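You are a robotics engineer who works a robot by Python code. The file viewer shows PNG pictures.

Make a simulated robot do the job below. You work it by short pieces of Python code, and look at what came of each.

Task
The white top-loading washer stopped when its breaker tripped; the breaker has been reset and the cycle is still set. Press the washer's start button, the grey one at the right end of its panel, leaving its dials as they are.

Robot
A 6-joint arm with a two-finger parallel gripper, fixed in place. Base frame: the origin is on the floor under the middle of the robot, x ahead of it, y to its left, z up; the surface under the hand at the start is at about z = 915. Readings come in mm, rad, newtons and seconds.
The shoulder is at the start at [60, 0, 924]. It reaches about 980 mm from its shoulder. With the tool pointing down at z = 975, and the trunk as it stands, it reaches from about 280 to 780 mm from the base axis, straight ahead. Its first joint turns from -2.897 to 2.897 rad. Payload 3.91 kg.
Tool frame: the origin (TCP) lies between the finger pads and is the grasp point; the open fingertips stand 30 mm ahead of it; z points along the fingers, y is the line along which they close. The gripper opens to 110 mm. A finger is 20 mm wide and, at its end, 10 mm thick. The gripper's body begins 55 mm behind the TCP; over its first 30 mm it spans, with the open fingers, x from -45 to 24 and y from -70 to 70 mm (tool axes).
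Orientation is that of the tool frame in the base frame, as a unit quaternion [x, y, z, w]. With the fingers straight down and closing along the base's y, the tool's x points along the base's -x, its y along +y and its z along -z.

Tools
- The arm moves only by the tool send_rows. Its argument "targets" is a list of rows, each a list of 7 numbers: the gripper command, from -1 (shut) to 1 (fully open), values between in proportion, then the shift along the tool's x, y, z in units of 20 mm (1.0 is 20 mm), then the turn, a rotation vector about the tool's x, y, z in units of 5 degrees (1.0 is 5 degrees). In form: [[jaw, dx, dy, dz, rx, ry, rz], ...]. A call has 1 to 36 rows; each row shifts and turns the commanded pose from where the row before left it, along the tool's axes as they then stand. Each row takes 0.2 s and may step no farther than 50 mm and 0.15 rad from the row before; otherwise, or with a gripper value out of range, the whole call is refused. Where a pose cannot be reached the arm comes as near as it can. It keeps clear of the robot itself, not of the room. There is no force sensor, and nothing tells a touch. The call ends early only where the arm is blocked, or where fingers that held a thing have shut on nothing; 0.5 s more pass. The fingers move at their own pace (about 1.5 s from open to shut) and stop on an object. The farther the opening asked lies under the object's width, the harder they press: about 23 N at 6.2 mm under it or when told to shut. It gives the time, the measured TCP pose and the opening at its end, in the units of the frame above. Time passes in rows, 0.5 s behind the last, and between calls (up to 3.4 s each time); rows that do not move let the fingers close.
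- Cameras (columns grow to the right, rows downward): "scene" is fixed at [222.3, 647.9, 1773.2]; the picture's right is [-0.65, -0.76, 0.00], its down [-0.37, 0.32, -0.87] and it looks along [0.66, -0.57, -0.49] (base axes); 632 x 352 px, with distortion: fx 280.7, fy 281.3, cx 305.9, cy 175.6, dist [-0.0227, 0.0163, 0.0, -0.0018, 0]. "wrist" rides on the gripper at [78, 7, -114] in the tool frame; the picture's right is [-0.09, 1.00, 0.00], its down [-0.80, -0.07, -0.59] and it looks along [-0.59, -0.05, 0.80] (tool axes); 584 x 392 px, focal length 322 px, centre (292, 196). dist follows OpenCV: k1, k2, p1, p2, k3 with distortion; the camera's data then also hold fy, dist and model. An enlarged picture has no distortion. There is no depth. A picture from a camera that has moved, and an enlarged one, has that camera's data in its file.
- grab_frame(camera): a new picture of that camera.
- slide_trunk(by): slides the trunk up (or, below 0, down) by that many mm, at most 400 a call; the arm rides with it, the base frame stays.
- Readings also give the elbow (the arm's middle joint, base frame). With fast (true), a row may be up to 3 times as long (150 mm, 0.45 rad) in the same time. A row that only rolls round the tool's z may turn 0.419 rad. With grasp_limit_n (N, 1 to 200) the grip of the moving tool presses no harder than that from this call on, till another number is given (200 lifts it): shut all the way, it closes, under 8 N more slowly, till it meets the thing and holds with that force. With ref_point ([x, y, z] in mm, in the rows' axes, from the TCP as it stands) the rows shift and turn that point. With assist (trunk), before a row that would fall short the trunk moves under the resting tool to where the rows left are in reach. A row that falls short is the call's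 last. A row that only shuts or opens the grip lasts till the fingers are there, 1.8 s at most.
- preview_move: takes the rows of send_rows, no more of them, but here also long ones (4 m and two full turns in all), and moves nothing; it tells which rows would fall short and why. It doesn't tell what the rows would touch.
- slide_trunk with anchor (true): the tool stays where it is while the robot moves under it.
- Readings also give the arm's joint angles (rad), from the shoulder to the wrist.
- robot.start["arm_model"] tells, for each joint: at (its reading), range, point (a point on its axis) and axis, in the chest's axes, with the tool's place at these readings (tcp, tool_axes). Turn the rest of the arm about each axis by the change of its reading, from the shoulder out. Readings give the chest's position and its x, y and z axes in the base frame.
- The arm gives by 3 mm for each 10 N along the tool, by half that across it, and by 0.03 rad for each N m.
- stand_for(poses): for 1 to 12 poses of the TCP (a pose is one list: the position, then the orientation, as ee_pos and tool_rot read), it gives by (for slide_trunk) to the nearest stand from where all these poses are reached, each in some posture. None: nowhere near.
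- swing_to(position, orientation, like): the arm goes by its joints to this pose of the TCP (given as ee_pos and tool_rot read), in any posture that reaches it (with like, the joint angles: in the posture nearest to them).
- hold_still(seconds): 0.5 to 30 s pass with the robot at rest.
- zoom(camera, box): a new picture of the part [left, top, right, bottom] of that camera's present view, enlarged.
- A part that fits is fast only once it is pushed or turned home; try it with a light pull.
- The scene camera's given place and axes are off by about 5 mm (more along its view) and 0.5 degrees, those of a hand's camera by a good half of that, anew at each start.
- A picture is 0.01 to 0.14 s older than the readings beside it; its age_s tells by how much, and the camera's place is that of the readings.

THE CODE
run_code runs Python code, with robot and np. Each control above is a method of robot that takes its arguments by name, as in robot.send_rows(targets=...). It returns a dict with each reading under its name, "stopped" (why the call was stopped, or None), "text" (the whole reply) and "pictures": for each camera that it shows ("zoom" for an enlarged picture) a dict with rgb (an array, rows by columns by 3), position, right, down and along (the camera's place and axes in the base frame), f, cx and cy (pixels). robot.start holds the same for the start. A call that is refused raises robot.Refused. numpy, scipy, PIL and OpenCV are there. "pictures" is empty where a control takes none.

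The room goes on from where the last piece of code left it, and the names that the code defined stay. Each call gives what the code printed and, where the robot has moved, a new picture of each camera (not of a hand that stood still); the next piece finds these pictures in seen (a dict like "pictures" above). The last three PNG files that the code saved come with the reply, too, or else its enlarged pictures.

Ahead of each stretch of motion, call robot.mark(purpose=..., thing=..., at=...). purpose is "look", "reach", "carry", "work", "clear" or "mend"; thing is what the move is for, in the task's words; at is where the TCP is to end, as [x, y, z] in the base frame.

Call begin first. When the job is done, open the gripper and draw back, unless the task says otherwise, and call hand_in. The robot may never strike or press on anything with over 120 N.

Request:
begin()

```text
The code runs in /workdir/runs/start0.
time_s: 0.0
ee_pos: [495.3, 130.8, 1288.5]
tool_rot: [0.001, 1.0, 0.0, 0.0]
grip_width: 110.1
joint angles: [-0.291, 0.243, 0.0, 0.897, 0.0, 2.002, 0.291]
elbow: [188.1, 39.3, 1303.2]
trunk travel left (down, up): [-349.0, 261.0]
chest position: [-0.4, -1.0, 927.6]
chest axes: [[1.0, -0.0002, -0.0007], [0.0002, 1.0, -0.0002], [0.0007, 0.0002, 1.0]]
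at 0 s; pictures: scene, wrist
```

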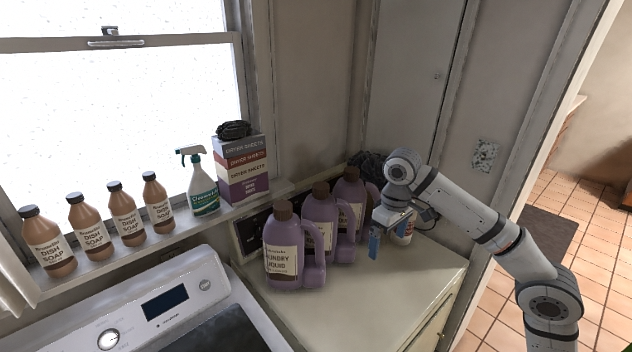

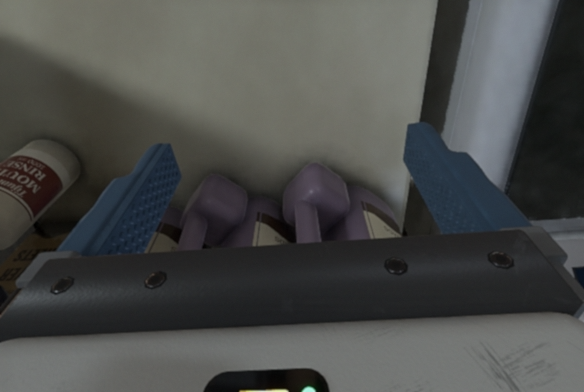

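```python
print(robot.start.keys())
print(robot.start['arm_model'])
for k,p in robot.start['pictures'].items():
    print(k,{a:b for a,b in p.items() if a!='rgb'})
z1=robot.zoom(camera='scene',box=[60,220,300,352])
z2=robot.zoom(camera='scene',box=[170,255,250,315])
z3=robot.zoom(camera='scene',box=[180,120,500,352])
for z in (z1,z2,z3):
    print({a:b for a,b in z['pictures']['zoom'].items() if a!='rgb'}, z['pictures']['zoom']['rgb'].shape)
```

```text
dict_keys(['stopped', 'text', 'time_s', 'ee_pos', 'tool_rot', 'grip_width', 'joint angles', 'elbow', 'trunk travel left (down, up)', 'chest position', 'chest axes', 'pictures', 'arm_model'])
{'at': [-0.2906, 0.2433, 0.0, 0.8971, 0.0, 2.00119, 0.29077], 'range': [[-2.86234, 2.86234], [-1.46608, 2.05949], [0.0, 0.0], [0.03491, 2.56563], [-2.86234, 2.86234], [-2.00713, 2.00713], [-3.00197, 3.00197]], 'point': [[59.5, -0.2, -162.7], [59.4, -0.2, -2.7], [87.0, 8.1, 113.8], [186.6, 37.8, 376.5], [274.5, 64.1, 460.3], [493.5, 129.6, 565.4], [493.6, 129.7, 495.4]], 'axis': [[0.0007, 0.0002, -1.0], [-0.2866, 0.9581, 0.0], [0.0, 0.0, 0.0], [-0.2866, 0.9581, 0.0], [0.8704, 0.2603, 0.4179], [-0.2865, 0.9581, 0.0], [0.0007, 0.0002, -1.0]], 'slides': [False, False, False, False, False, False, False], 'tcp': [493.7, 129.7, 360.4], 'tool_axes': [[-1.0, 0.0002, -0.0007], [0.0002, 1.0, 0.0002], [0.0007, 0.0002, -1.0]]}
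scene {'position': array([ 222.3,  647.9, 1773.2]), 'right': array([-0.6529, -0.7574,  0.    ]), 'down': array([-0.3709,  0.3197, -0.8719]), 'along': array([ 0.6604, -0.5693, -0.4896]), 'f': 280.7, 'cx': 305.9, 'cy': 175.6, 'fy': 281.3, 'dist': array([-0.0227,  0.0163,  0.    , -0.0018,  0.    ]), 'model': 'radial', 'age_s': 0.046}
wrist {'position': array([ 418.2,  136.3, 1402.2]), 'right': array([ 9.040e-02,  9.959e-01, -2.000e-04]), 'down': array([ 0.8017, -0.0727,  0.5933]), 'along': array([ 0.5909, -0.0538, -0.8049]), 'f': 322.0, 'cx': 292.0, 'cy': 196.0, 'age_s': 0.033}
{'position': array([ 222.3,  647.9, 1773.2]), 'right': array([-0.6529, -0.7574,  0.    ]), 'down': array([-0.3709,  0.3197, -0.8719]), 'along': array([ 0.6604, -0.5693, -0.4896]), 'f': 736.5, 'cx': 647.0, 'cy': -115.1, 'age_s': 0.046} (351, 632, 3)
{'position': array([ 222.3,  647.9, 1773.2]), 'right': array([-0.6529, -0.7574,  0.    ]), 'down': array([-0.3709,  0.3197, -0.8719]), 'along': array([ 0.6604, -0.5693, -0.4896]), 'f': 1627.9, 'cx': 873.7, 'cy': -460.2, 'age_s': 0.046} (351, 632, 3)
{'position': array([ 222.3,  647.9, 1773.2]), 'right': array([-0.6529, -0.7574,  0.    ]), 'down': array([-0.3709,  0.3197, -0.8719]), 'along': array([ 0.6604, -0.5693, -0.4896]), 'f': 421.6, 'cx': 263.2, 'cy': 84.1, 'age_s': 0.046} (351, 632, 3)
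at 0 s; pictures: 002_zoom.png, 003_zoom.png, 004_zoom.png
```

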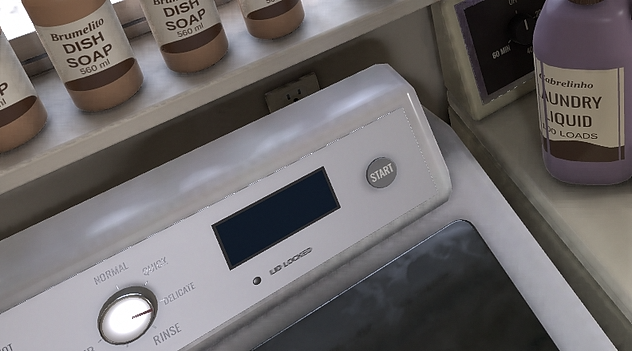

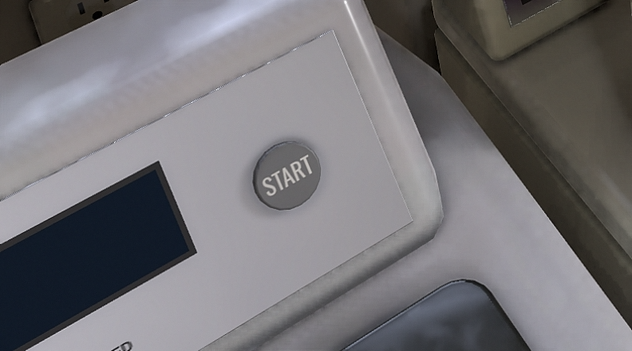

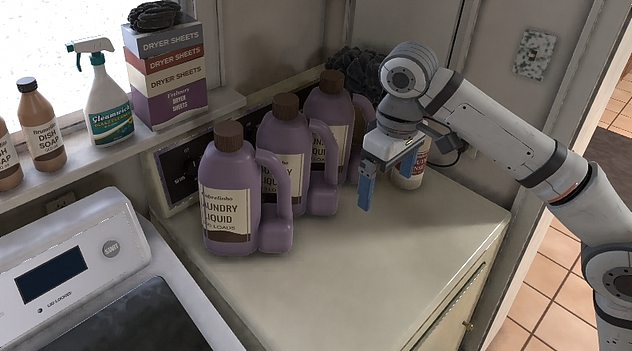

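```python
from PIL import Image
def ray(p,u,v):
    d=p['along']+p['right']*(u-p['cx'])/p['f']+p['down']*(v-p['cy'])/p.get('fy',p['f'])
    return d/np.linalg.norm(d)
def atz(p,u,v,z):
    d=ray(p,u,v); return p['position']+d*(z-p['position'][2])/d[2]
Z1=z1['pictures']['zoom'];Z2=z2['pictures']['zoom'];Z3=z3['pictures']['zoom']
d=ray(Z2,287,176);print(d)
for z in (915,950,1000,1050,1100): print(z,atz(Z2,287,176,z))
# dryer top corners
for uv in [(511,213),(267,345),(160,226)]: print(uv,atz(Z3,*uv,915))
for uv in [(465,220),(560,350),(290,320)]: print(uv,atz(Z1,*uv,915))
W=robot.start['pictures']['wrist']
for uv in [(437,0),(418,110),(405,230),(556,0),(508,190)]: print(uv,atz(W,*uv,915))
z4=robot.zoom(camera='scene',box=[0,230,160,352])
z5=robot.zoom(camera='wrist',box=[380,0,584,300])
z6=robot.zoom(camera='scene',box=[125,250,245,330])
```

```text
[ 0.66293726 -0.15134085 -0.73321902]
915 [998.23835752 470.76231309 915.        ]
950 [966.5932369  477.98652544 950.        ]
1000 [ 921.38592173  488.30682881 1000.        ]
1050 [ 876.17860657  498.62713217 1050.        ]
1100 [ 830.9712914   508.94743553 1100.        ]
(511, 213) [ 407.5783379  -392.51218873  915.        ]
(267, 345) [576.69221408 332.45374669 915.        ]
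(160, 226) [984.40939572 345.08780238 915.        ]
(465, 220) [854.57867474 418.73014068 915.        ]
(560, 350) [637.53834388 418.59086798 915.        ]
(290, 320) [869.57524142 636.53837393 915.        ]
(437, 0) [478.20200568 319.67599341 915.        ]
(418, 110) [626.62255021 315.97991934 915.        ]
(405, 230) [882.39749703 325.330254   915.        ]
(556, 0) [492.15521976 473.4231454  915.        ]
(508, 190) [798.24747379 503.8161747  915.        ]
at 0 s; pictures: 005_zoom.png, 006_zoom.png, 007_zoom.png
```

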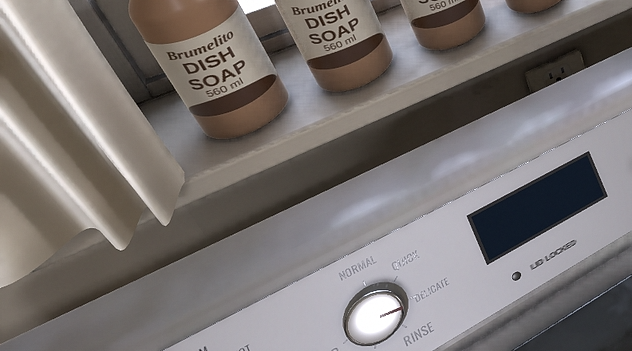

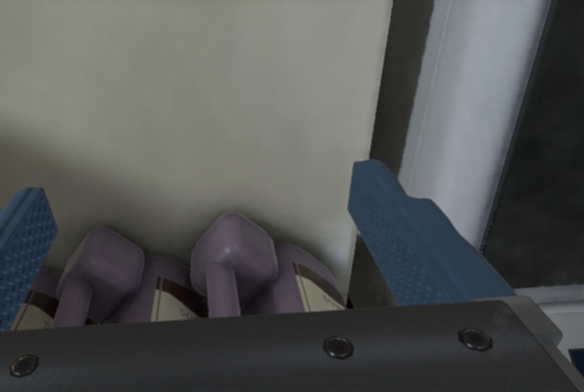

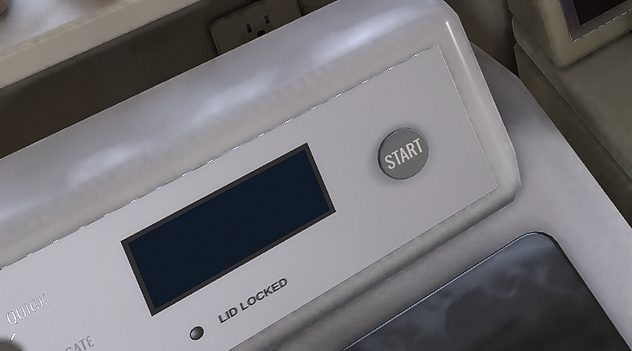

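```python
Z6=z6['pictures']['zoom']
im=Image.fromarray(Z6['rgb']).resize((1896,1053),Image.LANCZOS); im.save('z6big.png')
def ln(p,a,b):
    n=np.cross(ray(p,*a),ray(p,*b)); return n/np.linalg.norm(n)
top=ln(Z6,(121,240),(307,143)); bot=ln(Z6,(152,315),(335,211)); ptop=ln(Z6,(0,269),(438,44)); pbot=ln(Z6,(230,349),(498,187))
H=np.linalg.svd(np.array([top,bot,ptop,pbot]))[2][-1];print('H',H)
for n in (top,bot,ptop,pbot):
    h=np.cross(n,[0,0,1]);print(h/np.linalg.norm(h))
for a,b in [((121,240),(152,315)),((307,143),(335,211)),((438,44),(498,187))]:
    n=ln(Z6,a,b); v=np.cross(n,[0,1,0]); v/=np.linalg.norm(v); print(v,np.degrees(np.arctan(v[2]/v[0])))
z7=robot.zoom(camera='wrist',box=[490,190,584,320])
Z7=z7['pictures']['zoom'];Image.fromarray(Z7['rgb']).save('z7.png')
```

```text
H [-0.0267314   0.9989869   0.03620228]
[ 0.01433597  0.99989723 -0.        ]
[ 0.00406437  0.99999174 -0.        ]
[ 0.00599797  0.99998201 -0.        ]
[ 0.00245141  0.999997   -0.        ]
[-0.8017885  0.        -0.5976079] 36.698767544812625
[ 0.53300912 -0.          0.84610949] 57.79100456736768
[ 0.58782259 -0.          0.80898987] 53.9973557092327
at 0 s; pictures: z6big.png, z7.png
```

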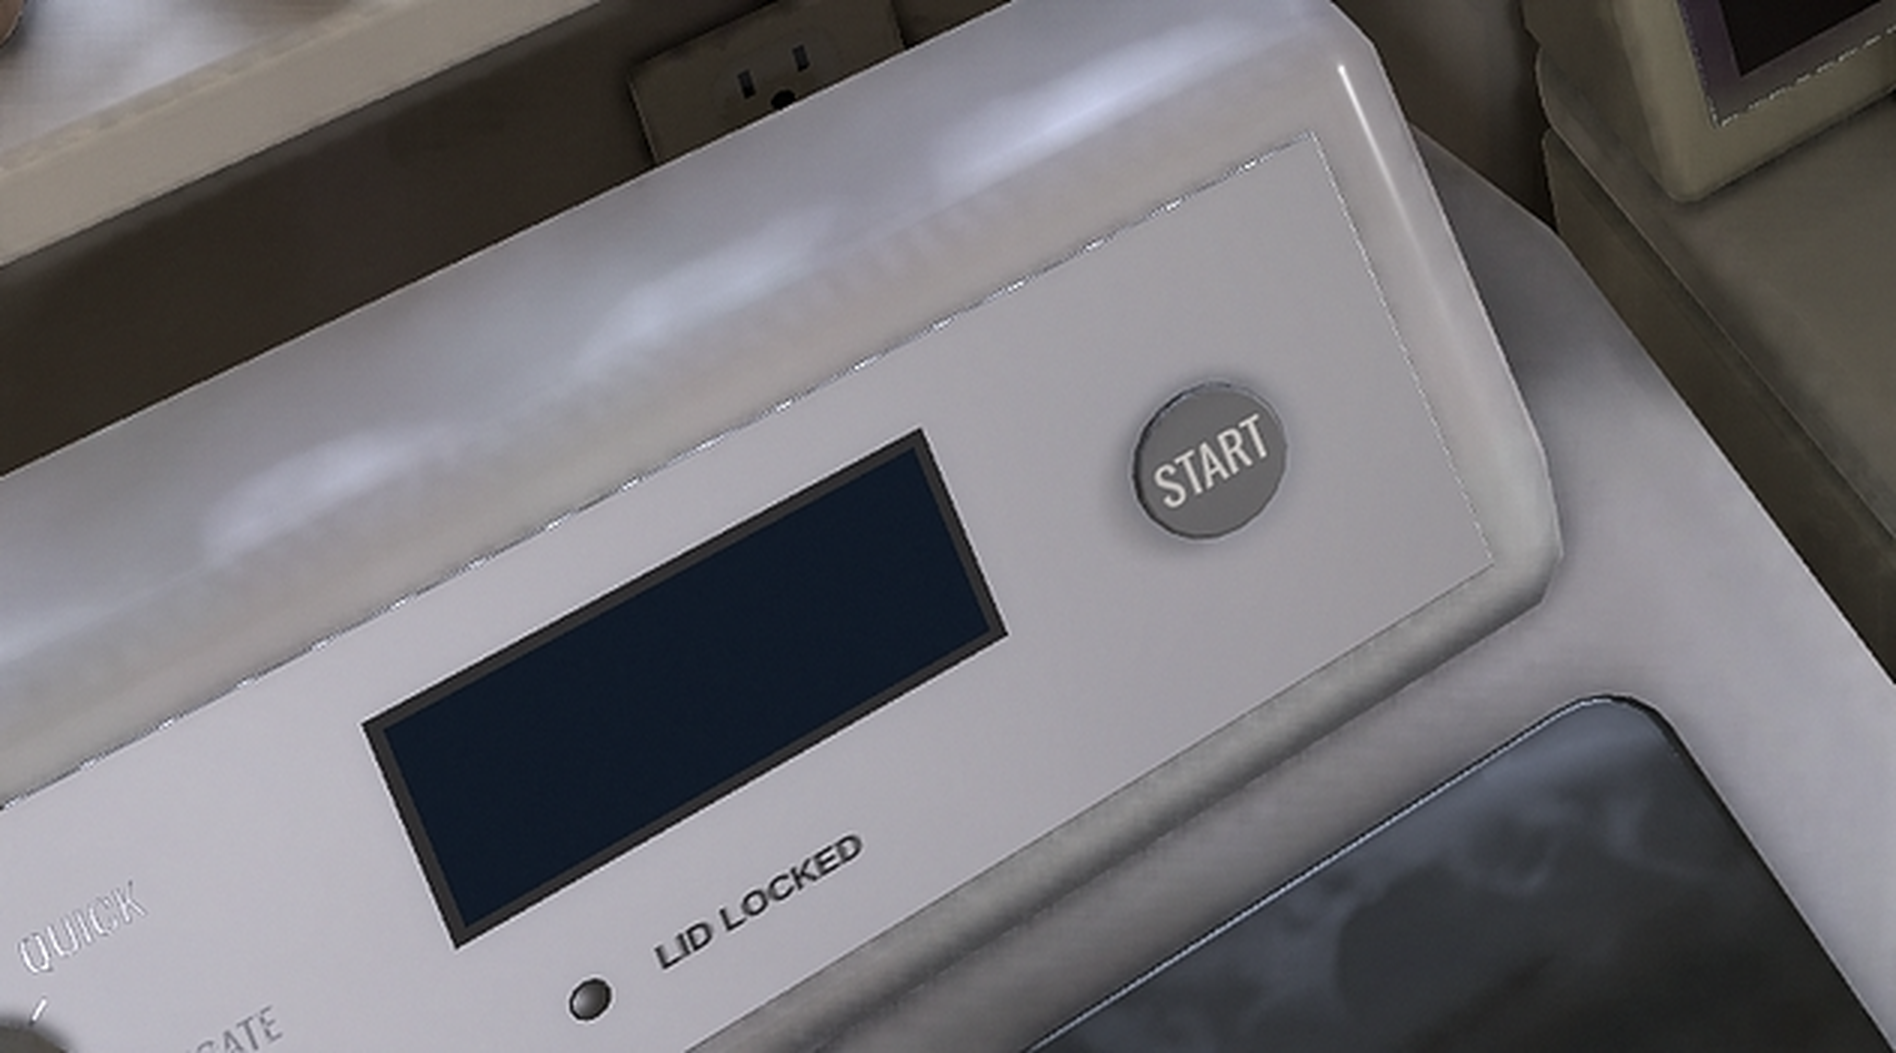

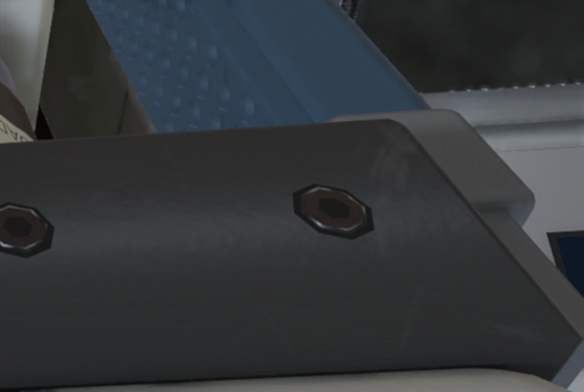

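```python
def tri(obs):
    A=np.zeros((3,3));b=np.zeros(3)
    for p,u,v in obs:
        d=ray(p,u,v);M=np.eye(3)-np.outer(d,d);A+=M;b+=M@p['position']
    X=np.linalg.solve(A,b)
    return X,[float(np.linalg.norm(np.cross(X-p['position'],ray(p,u,v)))) for p,u,v in obs]
C,e=tri([(Z7,547,232),(Z6,1008/3-.33,634/3-.33)]);print(C,e)
def onpl(p,u,v,P,n):
    d=ray(p,u,v);return p['position']+d*((P-p['position'])@n)/(d@n)
pts=dict(br=(1008,634),tr=(921,428),tl=(361,723),bl=(456,949),ptr=(1313,132),pbr=(1495,561),btn=(1212,461),b1=(1138,480),b2=(1286,440),b3=(1213,384),b4=(1203,538))
for ang in (40,45,50,55,60):
    a=np.radians(ang);n=np.array([-np.sin(a),0,np.cos(a)]);up=np.array([np.cos(a),0,np.sin(a)])
    print(ang)
    for k,(u,v) in pts.items():
        X=onpl(Z6,u/3-.33,v/3-.33,C,n);print('  ',k,X.round(1),round((X-C)@up,1))
```

```text
[ 861.55800701  552.81512342 1049.23280542] [0.33673208786138914, 0.3367320878614091]
40
   br [ 861.8  552.7 1049.4] 0.3
   tr [ 900.2  551.6 1081.7] 50.5
   tl [ 900.7  668.7 1082.1] 51.1
   bl [ 861.9  668.5 1049.5] 0.5
   ptr [ 914.7  448.  1093.8] 69.4
   pbr [ 829.5  453.2 1022.3] -41.8
   btn [ 870.5  499.7 1056.7] 11.7
   b1 [ 874.   515.5 1059.7] 16.2
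   b2 [ 867.3  483.3 1054. ] 7.4
   b3 [ 882.4  492.4 1066.8] 27.3
   b4 [ 859.4  508.3 1047.5] -2.8
45
   br [ 861.8  552.7 1049.5] 0.3
   tr [ 897.2  552.  1084.8] 50.4
   tl [ 897.6  668.6 1085.3] 51.0
   bl [ 861.9  668.5 1049.6] 0.5
   ptr [ 910.4  449.2 1098. ] 69.0
   pbr [ 831.8  452.4 1019.5] -42.1
   btn [ 869.8  499.8 1057.5] 11.7
   b1 [ 873.   515.7 1060.7] 16.2
   b2 [ 866.8  483.4 1054.5] 7.4
   b3 [ 880.8  492.8 1068.5] 27.2
   b4 [ 859.6  508.3 1047.3] -2.8
50
   br [ 861.8  552.8 1049.5] 0.3
   tr [ 894.1  552.5 1088. ] 50.6
   tl [ 894.5  668.5 1088.4] 51.2
   bl [ 861.9  668.5 1049.6] 0.5
   ptr [ 906.1  450.5 1102.3] 69.2
   pbr [ 834.2  451.7 1016.6] -42.6
   btn [ 869.1  500.  1058.2] 11.8
   b1 [ 872.1  515.9 1061.7] 16.3
   b2 [ 866.4  483.5 1055. ] 7.5
   b3 [ 879.2  493.2 1070.2] 27.4
   b4 [ 859.8  508.2 1047.1] -2.8
55
   br [ 861.8  552.8 1049.5] 0.3
   tr [ 890.9  552.9 1091.2] 51.2
   tl [ 891.3  668.4 1091.7] 51.8
   bl [ 861.8  668.5 1049.6] 0.5
   ptr [ 901.7  451.7 1106.6] 70.0
   pbr [ 836.6  450.9 1013.6] -43.5
   btn [ 868.4  500.1 1059. ] 12.0
   b1 [ 871.1  516.1 1062.8] 16.6
   b2 [ 865.9  483.6 1055.5] 7.6
   b3 [ 877.5  493.6 1072. ] 27.8
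   b4 [ 859.9  508.2 1046.9] -2.9
60
   br [ 861.7  552.8 1049.5] 0.3
   tr [ 887.7  553.4 1094.5] 52.3
   tl [ 888.   668.3 1095. ] 52.9
   bl [ 861.8  668.5 1049.7] 0.5
   ptr [ 897.2  453.  1111. ] 71.3
   pbr [ 839.1  450.1 1010.4] -44.8
   btn [ 867.7  500.3 1059.8] 12.2
   b1 [ 870.1  516.3 1063.9] 17.0
   b2 [ 865.5  483.7 1056. ] 7.8
   b3 [ 875.8  494.  1073.9] 28.5
   b4 [ 860.1  508.2 1046.7] -2.9
at 0 s; pictures: none, as the robot has not moved
```

```python
from scipy.spatial.transform import Rotation as R, Slerp
a=np.radians(54);n=np.array([-np.sin(a),0,np.cos(a)]);up=np.array([np.cos(a),0,np.sin(a)])
B=np.array([866,500.5,1061.])
def ori(tilt,yaw):
    t=np.radians(tilt);M=np.array([[-np.cos(t),0,-np.sin(t)],[0,1,0],[np.sin(t),0,-np.cos(t)]]).T
    return R.from_euler('z',yaw,degrees=True)*R.from_matrix(M)
for tilt,yaw in [(54,0),(56,8),(58,12),(60,15),(62,20)]:
    Q=ori(tilt,yaw);zz=Q.as_matrix()[:,2]
    poses=[list(B+s*n-30*zz)+list(Q.as_quat()) for s in (60,0,-18)]
    r=robot.stand_for(poses=[[float(x) for x in p] for p in poses])
    w=B-235*zz
    print(tilt,yaw,round(np.degrees(np.arccos(-zz@n)),1),'wrist',w.round(),round(np.hypot(*w[:2])-60),r['text'])
```

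```text
code5:13: RuntimeWarning: invalid value encountered in arccos
  print(tilt,yaw,round(np.degrees(np.arccos(-zz@n)),1),'wrist',w.round(),round(np.hypot(*w[:2])-60),r['text'])
54 0 nan wrist [ 676.  500. 1199.] 781 by: None
56 8 6.8 wrist [ 673.  473. 1192.] 763 by: None
58 12 10.7 wrist [ 671.  459. 1186.] 753 by: None
60 15 13.9 wrist [ 669.  448. 1178.] 745 by: None
62 20 18.7 wrist [ 671.  430. 1171.] 737 by: None
at 0 s; pictures: scene, wrist
```

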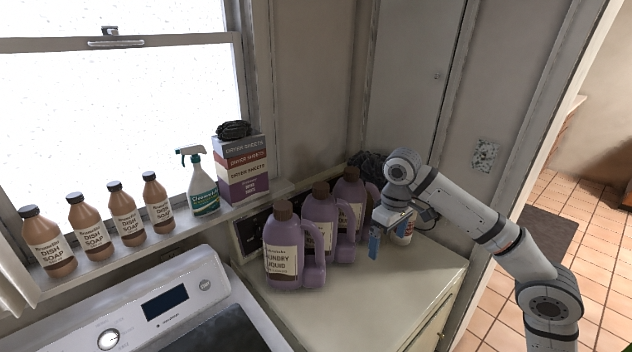

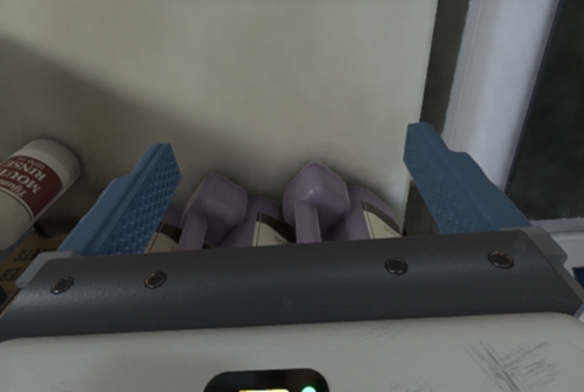

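```python
for tilt,yaw in [(58,25),(60,30),(62,25),(64,22),(66,18),(66,22),(66,26),(70,15),(70,20),(70,25),(74,20),(74,28),(78,28)]:
    Q=ori(tilt,yaw);zz=Q.as_matrix()[:,2]
    poses=[list(B+s*n-30*zz)+list(Q.as_quat()) for s in (60,0,-10)]
    r=robot.stand_for(poses=[[float(x) for x in p] for p in poses])
    w=B-235*zz-10*n
    cam=B-30*zz+Q.apply([78,7,-114])
    print(tilt,yaw,round(np.degrees(np.arccos(-zz@n)),1),'wrist',w.round(),round(np.hypot(w[0]-59,w[1]+1)),round(np.linalg.norm(w-[59,-1,925])),'cam',cam.round(),r['text'])
```

```text
58 25 21.0 wrist [ 693.  416. 1180.] 759 801 cam [ 715.  438. 1071.] by: None
60 30 25.8 wrist [ 698.  399. 1173.] 754 793 cam [ 721.  425. 1065.] by: None
62 25 22.6 wrist [ 686.  413. 1165.] 751 789 cam [ 715.  438. 1060.] by: None
64 22 21.3 wrist [ 678.  421. 1158.] 750 785 cam [ 712.  446. 1054.] by: None
66 18 19.6 wrist [ 670.  434. 1151.] 750 783 cam [ 709.  457. 1048.] by: None
66 22 22.4 wrist [ 675.  420. 1151.] 746 780 cam [ 712.  446. 1048.] by: None
66 26 25.4 wrist [ 681.  406. 1151.] 744 777 cam [ 716.  435. 1048.] by: None
70 15 20.7 wrist [ 661.  443. 1135.] 748 777 cam [ 708.  465. 1037.] by: None
70 20 23.7 wrist [ 667.  425. 1135.] 742 771 cam [ 711.  452. 1037.] by: None
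70 25 27.1 wrist [ 674.  407. 1135.] 738 768 cam [ 716.  438. 1037.] by: None
74 20 26.8 wrist [ 662.  423. 1120.] 737 762 cam [ 713.  452. 1026.] by: None
74 28 31.9 wrist [ 675.  394. 1120.] 732 757 cam [ 722.  432. 1026.] by: 200.0
78 28 34.8 wrist [ 671.  393. 1104.] 728 749 cam [ 724.  433. 1015.] by: 200.0
at 0 s; pictures: scene, wrist
```

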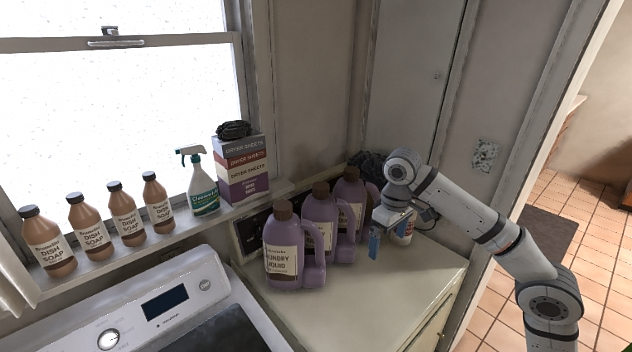

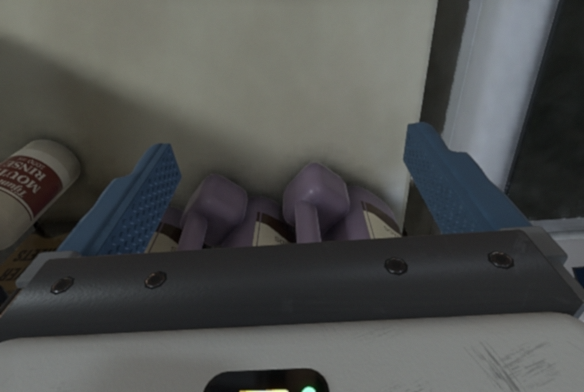

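```python
AM=robot.start['arm_model']
from scipy.optimize import least_squares
def fk(q):
    Rm=np.eye(3);t=np.zeros(3);P=[]
    for i in range(7):
        ax=np.array(AM['axis'][i]);p=np.array(AM['point'][i]);P.append(Rm@p+t)
        if np.linalg.norm(ax)<.5: continue
        Ri=R.from_rotvec(ax/np.linalg.norm(ax)*(q[i]-AM['at'][i])).as_matrix()
        t=t+Rm@(p-Ri@p);Rm=Rm@Ri
    return Rm@np.array(AM['tcp'])+t,R.from_matrix(Rm@np.array(AM['tool_axes']).T),P
def ik(p,Q,chest,q0):
    def f(x):
        q=np.insert(x,2,0);pp,QQ,_=fk(q);return np.r_[pp+chest-p,200*(QQ*Q.inv()).as_rotvec()]
    s=least_squares(f,np.delete(q0,2));return np.insert(s.x,2,0),np.linalg.norm(s.fun)
def rows_from(p0,Q0,poses,jaw):
    rows=[];p=np.array(p0,float);Q=Q0
    for i,(pn,Qn) in enumerate(poses):
        j=jaw[i] if hasattr(jaw,'__len__') else jaw
        rows.append([float(j)]+[float(x) for x in Q.inv().apply(pn-p)/20]+[float(x) for x in np.degrees((Q.inv()*Qn).as_rotvec())/5])
        p=pn;Q=Qn
    return rows
p0=np.array(robot.start['ee_pos']);Q0=R.from_quat(robot.start['tool_rot']);chest=np.array(robot.start['chest position'])
for tilt,yaw in [(58,12),(60,15),(62,20),(64,22),(66,22),(70,25),(74,28)]:
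    Q=ori(tilt,yaw);zz=Q.as_matrix()[:,2]
    for s in (60,-10):
        p=B+s*n-30*zz
        r=robot.preview_move(targets=rows_from(p0,Q0,[(p,Q)],-1))
        q,e=ik(p,Q,chest+[0,0,220],np.array([-.6,1.1,0,.8,0,.5,0]))
        print(tilt,yaw,s,round(np.linalg.norm(p-205*zz-[59,-1,925])),q.round(2),round(e,1),'|',r['text'])
```

```text
58 12 60 785 [-0.68  1.05  0.    0.86 -1.01  0.48  1.22] 0.0 | would fall short: row 1 (row 1: the arm is stretched; short by 22.0 mm and 0.052 rad; the last pose is in reach with the trunk moved by 50.0 mm; with assist the robot looks for a place from which the rows are in reach)
58 12 -10 813 [-0.64  1.39  0.    0.28 -0.66  0.61  0.81] 0.0 | would fall short: row 1 (row 1: the arm is stretched; short by 91.0 mm and 0.175 rad; the last pose is in reach with the trunk moved by 200.0 mm; with assist the robot looks for a place from which the rows are in reach)
60 15 60 775 [-0.67  1.03  0.    0.93 -1.13  0.39  1.31] 0.0 | every row is in reach
60 15 -10 803 [-0.63  1.3   0.    0.5  -0.79  0.45  0.92] 0.0 | would fall short: row 1 (row 1: the arm is stretched; short by 66.0 mm and 0.122 rad; the last pose is in reach with the trunk moved by 150.0 mm; with assist the robot looks for a place from which the rows are in reach)
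62 20 60 763 [-0.65  1.    0.    1.   -1.3   0.28  1.44] 0.0 | every row is in reach
62 20 -10 792 [-0.61  1.24  0.    0.63 -0.86  0.3   0.96] 0.0 | would fall short: row 1 (row 1: the arm is stretched; short by 37.0 mm and 0.07 rad; the last pose is in reach with the trunk moved by 100.0 mm; with assist the robot looks for a place from which the rows are in reach)
64 22 60 755 [-0.64  1.    0.    1.04  1.58 -0.23 -1.47] 0.0 | every row is in reach
64 22 -10 785 [-0.6   1.22  0.    0.69 -1.02  0.23  1.1 ] 0.0 | would fall short: row 1 (row 1: the arm is stretched; short by 19.0 mm and 0.035 rad; the last pose is in reach with the trunk moved by 50.0 mm; with assist the robot looks for a place from which the rows are in reach)
66 22 60 749 [-0.65  0.99  0.    1.07  1.35 -0.24 -1.23] 0.0 | every row is in reach
66 22 -10 780 [-0.6   1.21  0.    0.73 -1.29  0.2   1.38] 0.0 | would fall short: row 1 (row 1: the arm is stretched; short by 7.0 mm and 0.017 rad; the last pose is in reach with the trunk moved by 50.0 mm; with assist the robot looks for a place from which the rows are in reach)
70 25 60 736 [-0.63  0.99  0.    1.12  0.8  -0.26 -0.71] 0.0 | every row is in reach
70 25 -10 768 [-0.59  1.2   0.    0.8   1.07 -0.16 -1.01] 0.0 | every row is in reach
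74 28 60 724 [-0.62  0.99  0.    1.16  0.39 -0.32 -0.34] 0.0 | every row is in reach
74 28 -10 757 [-0.57  1.2   0.    0.85  0.38 -0.21 -0.35] 0.0 | every row is in reach
at 0 s; pictures: scene, wrist
```

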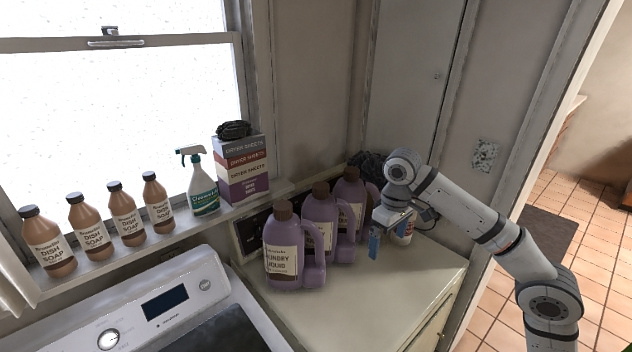

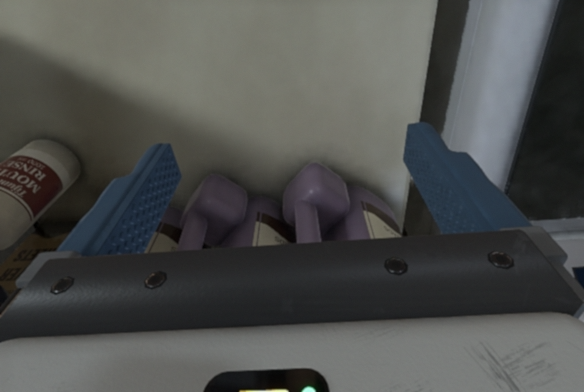

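```python
print('bottle base',atz(Z3,228,245,915),'handle base',atz(Z3,278,246,915))
for z in (1150,1200,1250): print('cap',atz(Z3,228,128,z),'handle top',atz(Z3,280,165,z-60))
Q1=ori(60,18);zz=Q1.as_matrix()[:,2]
P1=B+55*n-30*zz
ctrl=np.array([600,440,1255.])
def ease(N):
    t=np.arange(1,N+1)/N; return 0.35*t+0.65*(3*t**2-2*t**3)
sl=Slerp([0,1],R.concatenate([Q0,Q1]))
poses=[((1-s)**2*p0+2*s*(1-s)*ctrl+s*s*P1,sl(min(s,1))) for s in ease(17)]
q=np.array(robot.start['joint angles'])
ch=chest+[0,0,180]
for p,Q in poses+[(B-12*n-30*zz,Q1)]:
    q,e=ik(p,Q,ch,q);P=fk(q)[2]
    print(p.round(),q.round(2),round(e,1),'elbow',(P[3]+ch).round(),'wrist',(P[5]+ch).round(),'cam',(p+Q.apply([78,7,-114])).round())
rows=rows_from(p0,Q0,poses,-1);A=np.array(rows)
print((np.linalg.norm(A[:,1:4],axis=1)*20).round(),np.radians(np.linalg.norm(A[:,4:],axis=1)*5).round(3))
```

```text
bottle base [820.6539523  247.10607164 915.        ] handle base [737.63339656 155.39600539 915.        ]
cap [ 948.47647775  140.25234833 1150.        ] handle top [ 808.05447785   88.22666915 1090.        ]
cap [ 890.21456522  180.9814603  1200.        ] handle top [ 765.18602953  129.18636842 1140.        ]
cap [ 831.95265269  221.71057228 1250.        ] handle top [ 722.31758121  170.14606769 1190.        ]
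[ 501.  147. 1287.] [-0.33  0.13  0.    1.56 -0.    1.43  0.32] 0.0 elbow [ 143.   27. 1497.] wrist [ 495.  146. 1492.] cam [ 420.  153. 1398.]
[ 510.  171. 1284.] [-0.37  0.15  0.    1.54 -0.01  1.38  0.36] 0.0 elbow [ 149.   34. 1495.] wrist [ 495.  168. 1488.] cam [ 424.  175. 1392.]
[ 521.  199. 1279.] [-0.42  0.18  0.    1.52 -0.03  1.33  0.4 ] 0.0 elbow [ 157.   43. 1492.] wrist [ 496.  194. 1483.] cam [ 429.  201. 1383.]
[ 534.  230. 1273.] [-0.47  0.21  0.    1.49 -0.05  1.26  0.44] 0.0 elbow [ 167.   54. 1488.] wrist [ 498.  224. 1475.] cam [ 437.  230. 1372.]
[ 550.  264. 1266.] [-0.52  0.26  0.    1.46 -0.09  1.19  0.48] 0.0 elbow [ 179.   68. 1482.] wrist [ 501.  254. 1465.] cam [ 447.  261. 1358.]
[ 569.  298. 1257.] [-0.57  0.31  0.    1.42 -0.13  1.11  0.52] 0.0 elbow [ 192.   84. 1474.] wrist [ 505.  284. 1451.] cam [ 459.  291. 1340.]
[ 589.  330. 1246.] [-0.61  0.37  0.    1.38 -0.18  1.02  0.56] 0.0 elbow [ 206.  102. 1464.] wrist [ 511.  313. 1435.] cam [ 473.  321. 1321.]
[ 611.  361. 1234.] [-0.64  0.43  0.    1.34 -0.24  0.93  0.6 ] 0.0 elbow [ 221.  119. 1452.] wrist [ 518.  340. 1415.] cam [ 490.  348. 1299.]
[ 635.  390. 1220.] [-0.66  0.5   0.    1.29 -0.3   0.85  0.65] 0.0 elbow [ 237.  137. 1438.] wrist [ 528.  364. 1393.] cam [ 509.  373. 1274.]
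[ 659.  414. 1204.] [-0.68  0.57  0.    1.25 -0.37  0.76  0.69] 0.0 elbow [ 252.  154. 1421.] wrist [ 539.  384. 1368.] cam [ 530.  394. 1249.]
[ 684.  435. 1188.] [-0.68  0.64  0.    1.2  -0.45  0.68  0.74] 0.0 elbow [ 268.  169. 1403.] wrist [ 553.  400. 1342.] cam [ 552.  412. 1222.]
[ 708.  453. 1172.] [-0.68  0.71  0.    1.15 -0.54  0.6   0.8 ] 0.0 elbow [ 283.  182. 1383.] wrist [ 567.  413. 1315.] cam [ 575.  426. 1196.]
[ 731.  467. 1156.] [-0.68  0.78  0.    1.09 -0.63  0.53  0.86] 0.0 elbow [ 298.  193. 1362.] wrist [ 581.  423. 1288.] cam [ 597.  437. 1170.]
[ 753.  477. 1141.] [-0.68  0.85  0.    1.04 -0.72  0.47  0.92] 0.0 elbow [ 312.  202. 1342.] wrist [ 596.  430. 1264.] cam [ 618.  445. 1147.]
[ 771.  484. 1127.] [-0.67  0.91  0.    0.98 -0.8   0.43  0.98] 0.0 elbow [ 324.  209. 1322.] wrist [ 609.  434. 1242.] cam [ 637.  451. 1126.]
[ 786.  489. 1116.] [-0.66  0.96  0.    0.94 -0.88  0.39  1.04] 0.0 elbow [ 334.  213. 1305.] wrist [ 620.  436. 1224.] cam [ 653.  455. 1110.]
[ 797.  492. 1108.] [-0.66  0.99  0.    0.9  -0.93  0.37  1.07] 0.0 elbow [ 341.  216. 1292.] wrist [ 628.  438. 1211.] cam [ 664.  457. 1098.]
[ 851.  492. 1069.] [-0.61  1.25  0.    0.49 -0.63  0.45  0.73] 0.0 elbow [ 379.  224. 1197.] wrist [ 682.  438. 1171.] cam [ 718.  457. 1058.]
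[18. 25. 31. 35. 38. 40. 40. 40. 39. 38. 36. 34. 31. 28. 24. 19. 14.] [0.029 0.042 0.054 0.063 0.071 0.077 0.081 0.084 0.085 0.084 0.081 0.077
 0.071 0.063 0.054 0.042 0.029]
at 0 s; pictures: none, as the robot has not moved
```

```python
robot.mark(purpose='reach',thing="the washer's start button",at=[float(x) for x in P1])
r=robot.slide_trunk(by=180,anchor=True);print(r['text'])
pc=np.array(r['ee_pos']);Qc=R.from_quat(r['tool_rot'])
rows=rows_from(pc,Qc,poses,-1)
pv=robot.preview_move(targets=rows);print(pv['text'])
if 'every row is in reach' in pv['text'] and not r['stopped']:
    r=robot.send_rows(targets=rows);print(r['text'])
    print(P1,Q1.as_quat())
```

```text
time_s: 3.3
ee_pos: [494.9, 130.2, 1288.6]
tool_rot: [0.001, 1.0, 0.0, -0.001]
grip_width: 110.1
joint angles: [-0.291, 0.112, 0.0, 1.578, 0.0, 1.454, 0.291]
elbow: [138.0, 23.6, 1498.3]
trunk travel left (down, up): [-529.0, 81.0]
chest position: [0.1, 0.2, 1106.9]
chest axes: [[1.0, 0.0, -0.0006], [0.0, 1.0, -0.0002], [0.0006, 0.0002, 1.0]]
every row is in reach
time_s: 7.1
ee_pos: [798.8, 494.4, 1108.1]
tool_rot: [-0.136, 0.855, 0.079, 0.494]
grip_width: 0.0
joint angles: [-0.658, 0.988, 0.0, 0.911, -0.942, 0.367, 1.087]
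elbow: [341.3, 218.4, 1293.6]
joints allow a turn about the tool's z of: [1.92, -4.014]
trunk travel left (down, up): [-529.0, 81.0]
chest position: [1.1, 0.6, 1107.5]
chest axes: [[1.0, 0.0, -0.0015], [0.0, 1.0, -0.0004], [0.0015, 0.0004, 1.0]]
[ 796.7948922   492.47150298 1108.32818888] [-0.13547622  0.85536319  0.07821723  0.49384417]
at 7 s; pictures: scene, wrist
```

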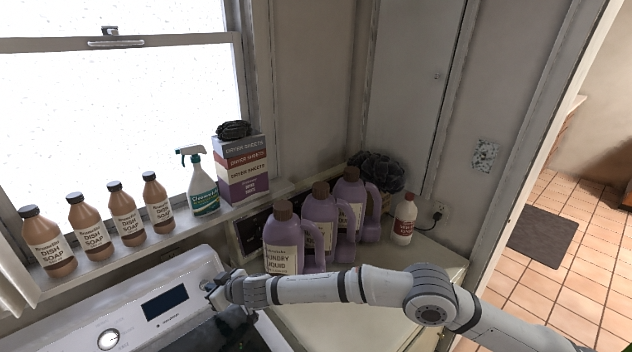

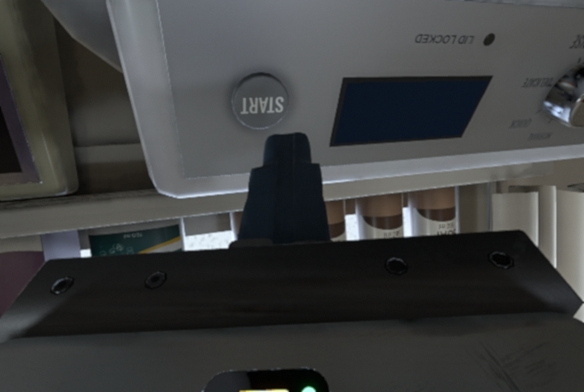

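```python
rpre=r
W1=seen['wrist']
Z8=robot.zoom(camera='wrist',box=[210,60,350,180])['pictures']['zoom']
Z9=robot.zoom(camera='wrist',box=[220,10,520,210])['pictures']['zoom']
Z10=robot.zoom(camera='scene',box=[170,255,250,315])['pictures']['zoom']
for nm,Z in (('a',Z8),('b',Z9),('c',Z10)):
    im=(255*(Z['rgb']/255.)**0.7).astype('uint8')
    Image.fromarray(im).resize((im.shape[1]*2,im.shape[0]*2),Image.LANCZOS).save(nm+'.png')
```

```text
at 7 s; pictures: a.png, b.png, c.png
```

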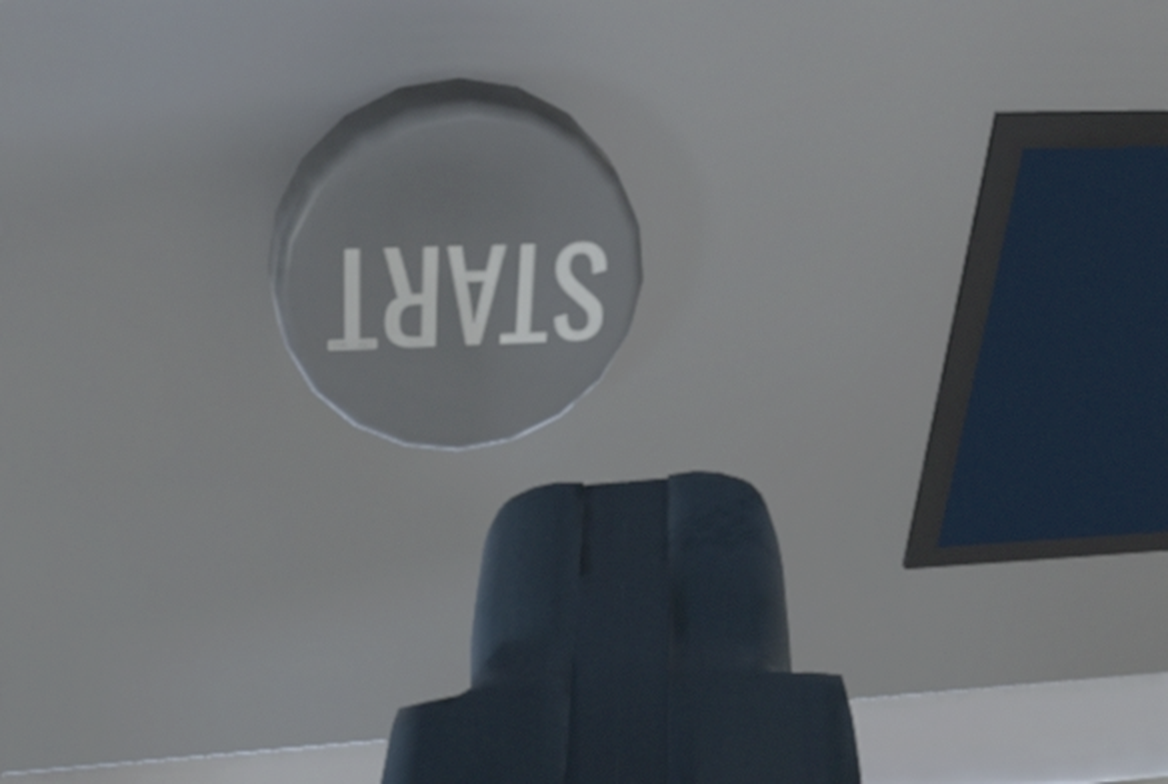

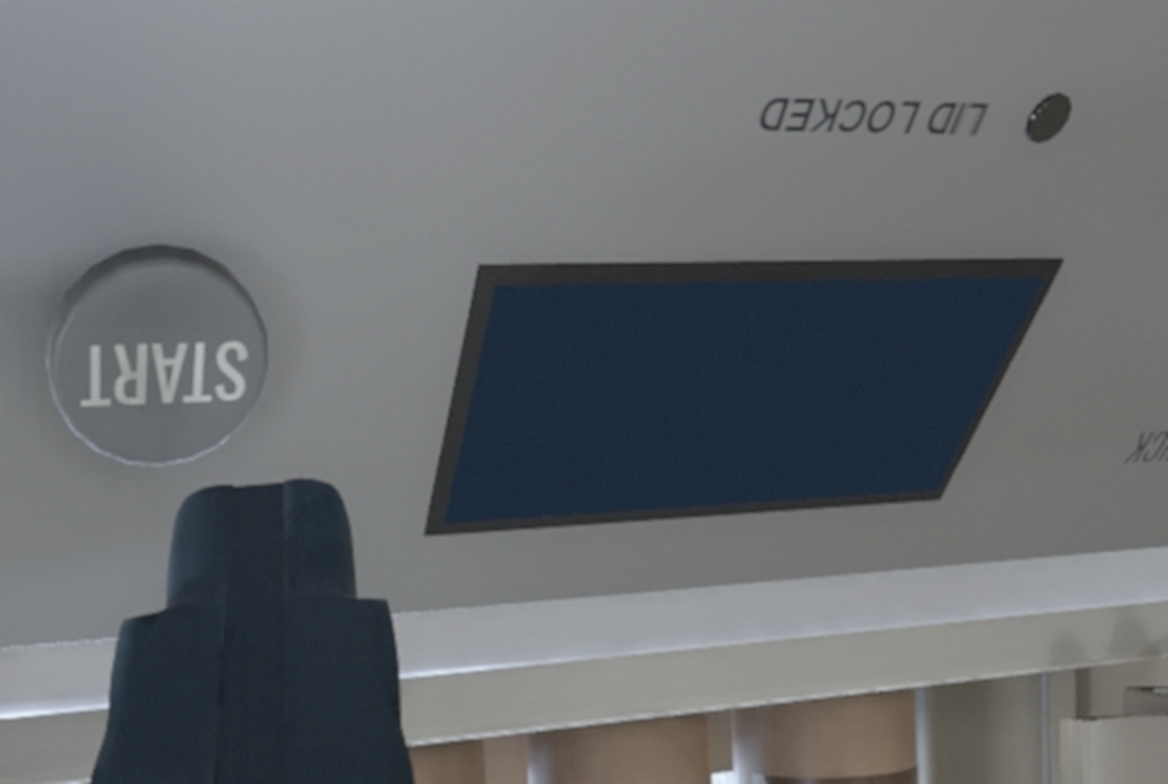

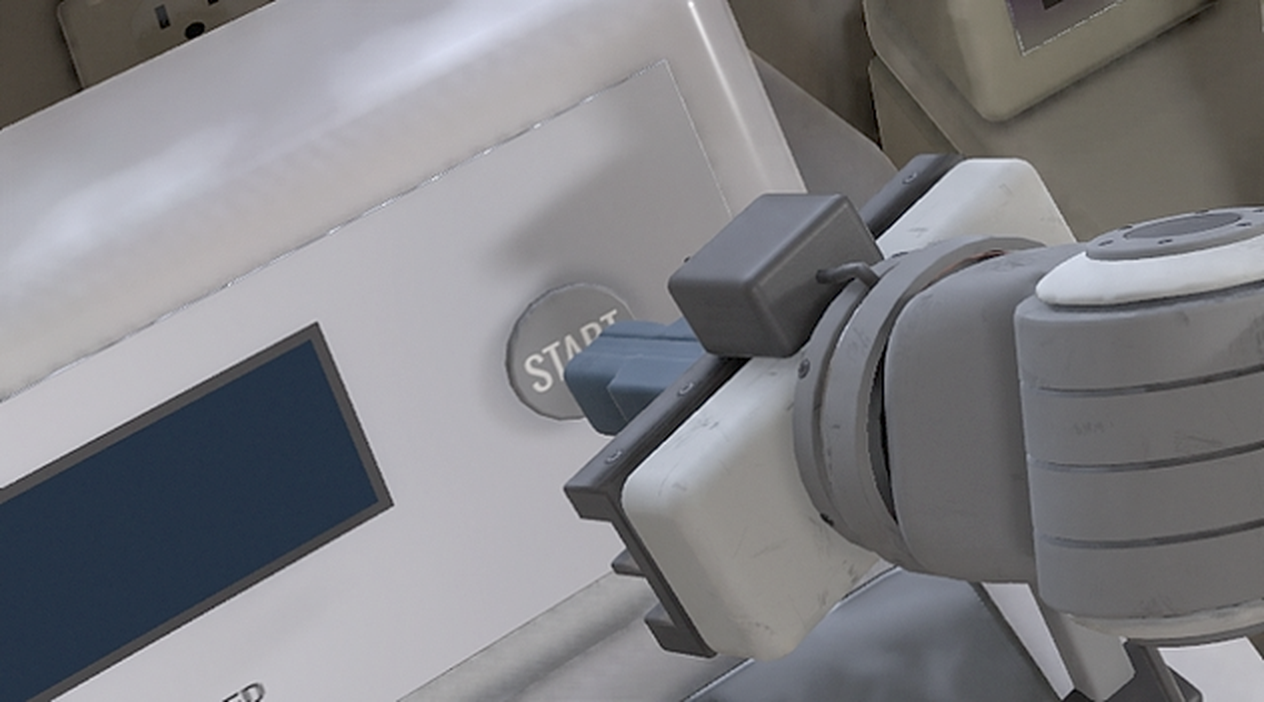

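```python
def h(u,v,k=2): return (u+.5)/k-.5,(v+.5)/k-.5
wp=dict(br=(479,265),tr=(425,535),tl=(941,498),bl=(1064,258))
X={}
for k in wp:
    X[k],e=tri([(Z9,*h(*wp[k])),(Z6,*h(*pts[k],3))]);print(k,X[k].round(1),np.round(e,1))
print('br wrist-wrist',tri([(Z9,*h(*wp['br'])),(Z7,547,232)]))
Bc,e=tri([(Z8,*h(467,296)),(Z6,*h(1213,461,3))]);print('btn',Bc,e)
print('led',tri([(Z9,*h(1048,117)),(Z6,*h(590,999,3))]))
M=np.array(list(X.values()));nn=np.linalg.svd(M-M.mean(0))[2][-1];nn*=np.sign(nn[2]);print(nn,np.degrees(np.arccos(nn[2])),'height',(Bc-M.mean(0))@nn)
pc=np.array(rpre['ee_pos']);Qc=R.from_quat(rpre['tool_rot'])
def proj(p,X):
    d=X-p['position'];return np.array([p['cx']+p['f']*(d@p['right'])/(d@p['along']),p['cy']+p['f']*(d@p['down'])/(d@p['along'])])
for t in [(0,0,30),(10,0,30),(10,10,30),(10,-10,30),(-10,0,30),(-10,10,30),(-10,-10,30),(7,0,30),(-7,0,30)]:
    Xw=pc+Qc.apply(t);print(t,Xw.round(1),(2*proj(Z8,Xw)).round(),(2*proj(Z10,Xw)).round())
```

```text
br [ 864.4  552.5 1046.4] [0.2 0.2]
tr [ 893.3  552.2 1089.2] [0.5 0.5]
tl [ 891.2  669.3 1090. ] [1.5 1.5]
bl [ 860.7  669.4 1048.3] [2. 2.]
br wrist-wrist (array([ 862.44379548,  552.79351134, 1047.49385655]), [1.251417713776976, 1.2514177137768996])
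btn [ 866.82727232  499.21845552 1061.49631611] [1.3029720183387257, 1.302972018338478]
led (array([ 847.5580306 ,  651.61748169, 1028.21877321]), [2.1665838281968663, 2.166583828197069])
[-0.81767638 -0.02659181  0.57506366] 54.89590950374852 height 7.619740009428981
(0, 0, 30) [ 823.5  502.5 1093.1] [658. 599.] [616. 375.]
(10, 0, 30) [ 818.8  500.9 1084.5] [646. 481.] [636. 407.]
(10, 10, 30) [ 815.6  510.4 1084.5] [780. 470.] [605. 437.]
(10, -10, 30) [ 821.9  491.4 1084.4] [514. 492.] [667. 379.]
(-10, 0, 30) [ 828.3  504.  1101.8] [669. 709.] [596. 343.]
(-10, 10, 30) [ 825.1  513.5 1101.8] [793. 699.] [565. 372.]
(-10, -10, 30) [ 831.4  494.5 1101.8] [546. 718.] [627. 315.]
(7, 0, 30) [ 820.2  501.4 1087.1] [650. 517.] [630. 398.]
(-7, 0, 30) [ 826.8  503.6 1099.2] [666. 676.] [602. 353.]
at 7 s; pictures: none, as the robot has not moved
```

```python
a=np.radians(55);n=np.array([-np.sin(a),0,np.cos(a)]);up=np.array([np.cos(a),0,np.sin(a)])
B=np.array([866.5,500,1061.5])
aim=B+np.array([0,1.5,0])+1.5*up
zz=Qc.as_matrix()[:,2]
tcp=lambda s: aim+s*n-30*zz
s0=(pc+30*zz-aim)@n; lat=pc-tcp(s0);print(s0,lat)
ss=[46,35,24,15,8,3.5,0,-3,-5.5];ww=[.75,.45,.2,.05,0,0,0,0,0]
rows=rows_from(pc,Qc,[(tcp(s)+w*lat,Qc) for s,w in zip(ss,ww)],-1)
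pv=robot.preview_move(targets=rows);print(pv['text'])
if 'every row is in reach' in pv['text']:
    robot.mark(purpose='work',thing="the washer's start button",at=[float(x) for x in tcp(ss[-1])])
    r=robot.send_rows(targets=rows);print(r['text'])
    pm=np.array(r['ee_pos']);Qm=R.from_quat(r['tool_rot']);tip=pm+Qm.apply([0,0,30])
    print('target',tcp(ss[-1]),'tip n,up,y',(tip-B)@n,(tip-B)@up,(tip-B)[1])
    robot.zoom(camera='wrist',box=[200,70,380,210]);robot.zoom(camera='scene',box=[125,250,245,330])
```

```text
53.35773757909811 [-0.14971492  0.98537325 -0.21381507]
every row is in reach
time_s: 9.1
ee_pos: [840.3, 494.0, 1079.9]
tool_rot: [-0.136, 0.856, 0.08, 0.492]
grip_width: 0.0
joint angles: [-0.62, 1.176, 0.0, 0.616, -0.689, 0.415, 0.805]
elbow: [370.5, 224.5, 1224.4]
joints allow a turn about the tool's z of: [2.094, -3.84]
trunk travel left (down, up): [-529.0, 81.0]
chest position: [-1.2, 1.2, 1108.1]
chest axes: [[1.0, 0.0, 0.0011], [0.0, 1.0, -0.0002], [-0.0011, 0.0002, 1.0]]
target [ 847.16315098  493.41462675 1074.5544037 ] tip n,up,y 3.1910421432735143 1.809269464747106 2.1259903010515018
at 9 s; pictures: scene, wrist, 053_zoom.png, 054_zoom.png
```

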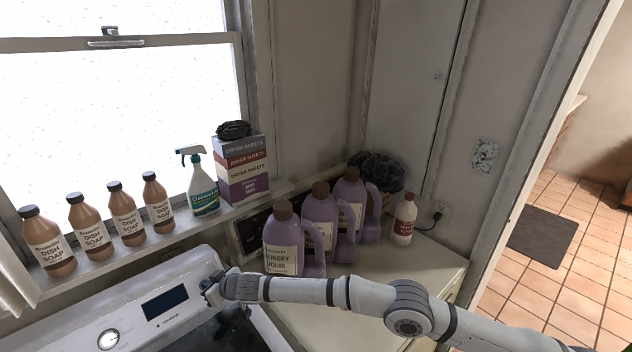

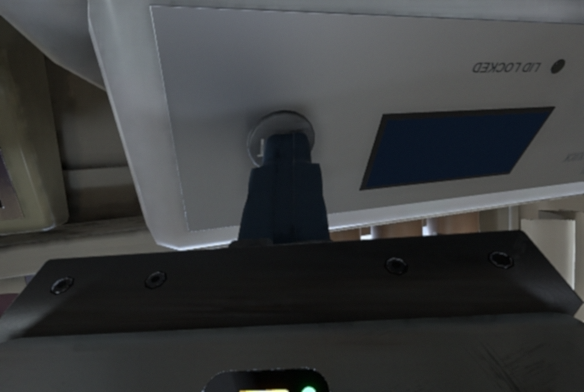

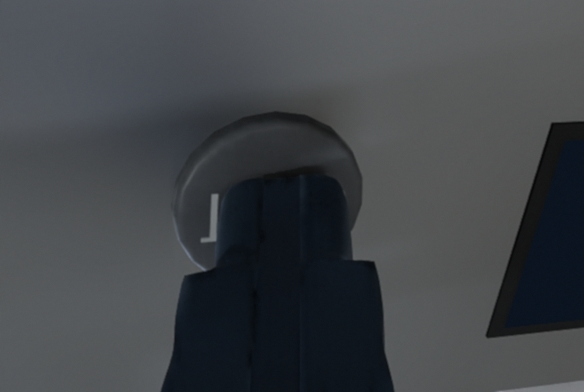

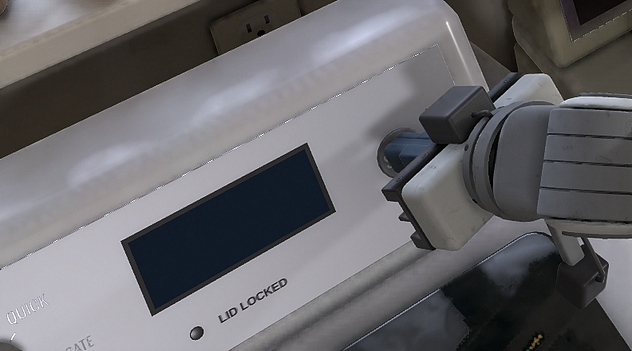

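```python
rpress=r
g=robot.zoom(camera='wrist',box=[225,95,345,185]);print(g['text']);Z11=g['pictures']['zoom']
Z12=robot.zoom(camera='wrist',box=[230,30,584,230])['pictures']['zoom']
Z13=robot.zoom(camera='scene',box=[170,255,250,315])['pictures']['zoom']
for nm,Z,gm in (('a',Z11,.5),('b',Z12,.55),('c',Z13,.7)):
    im=(255*(Z['rgb']/255.)**gm).astype('uint8')
    Image.fromarray(im).resize((im.shape[1]*2,im.shape[0]*2),Image.LANCZOS).save(nm+'.png')
```

```text
4.36 times; it has an f, cx and cy of its own
at 9 s; pictures: a.png, b.png, c.png
```

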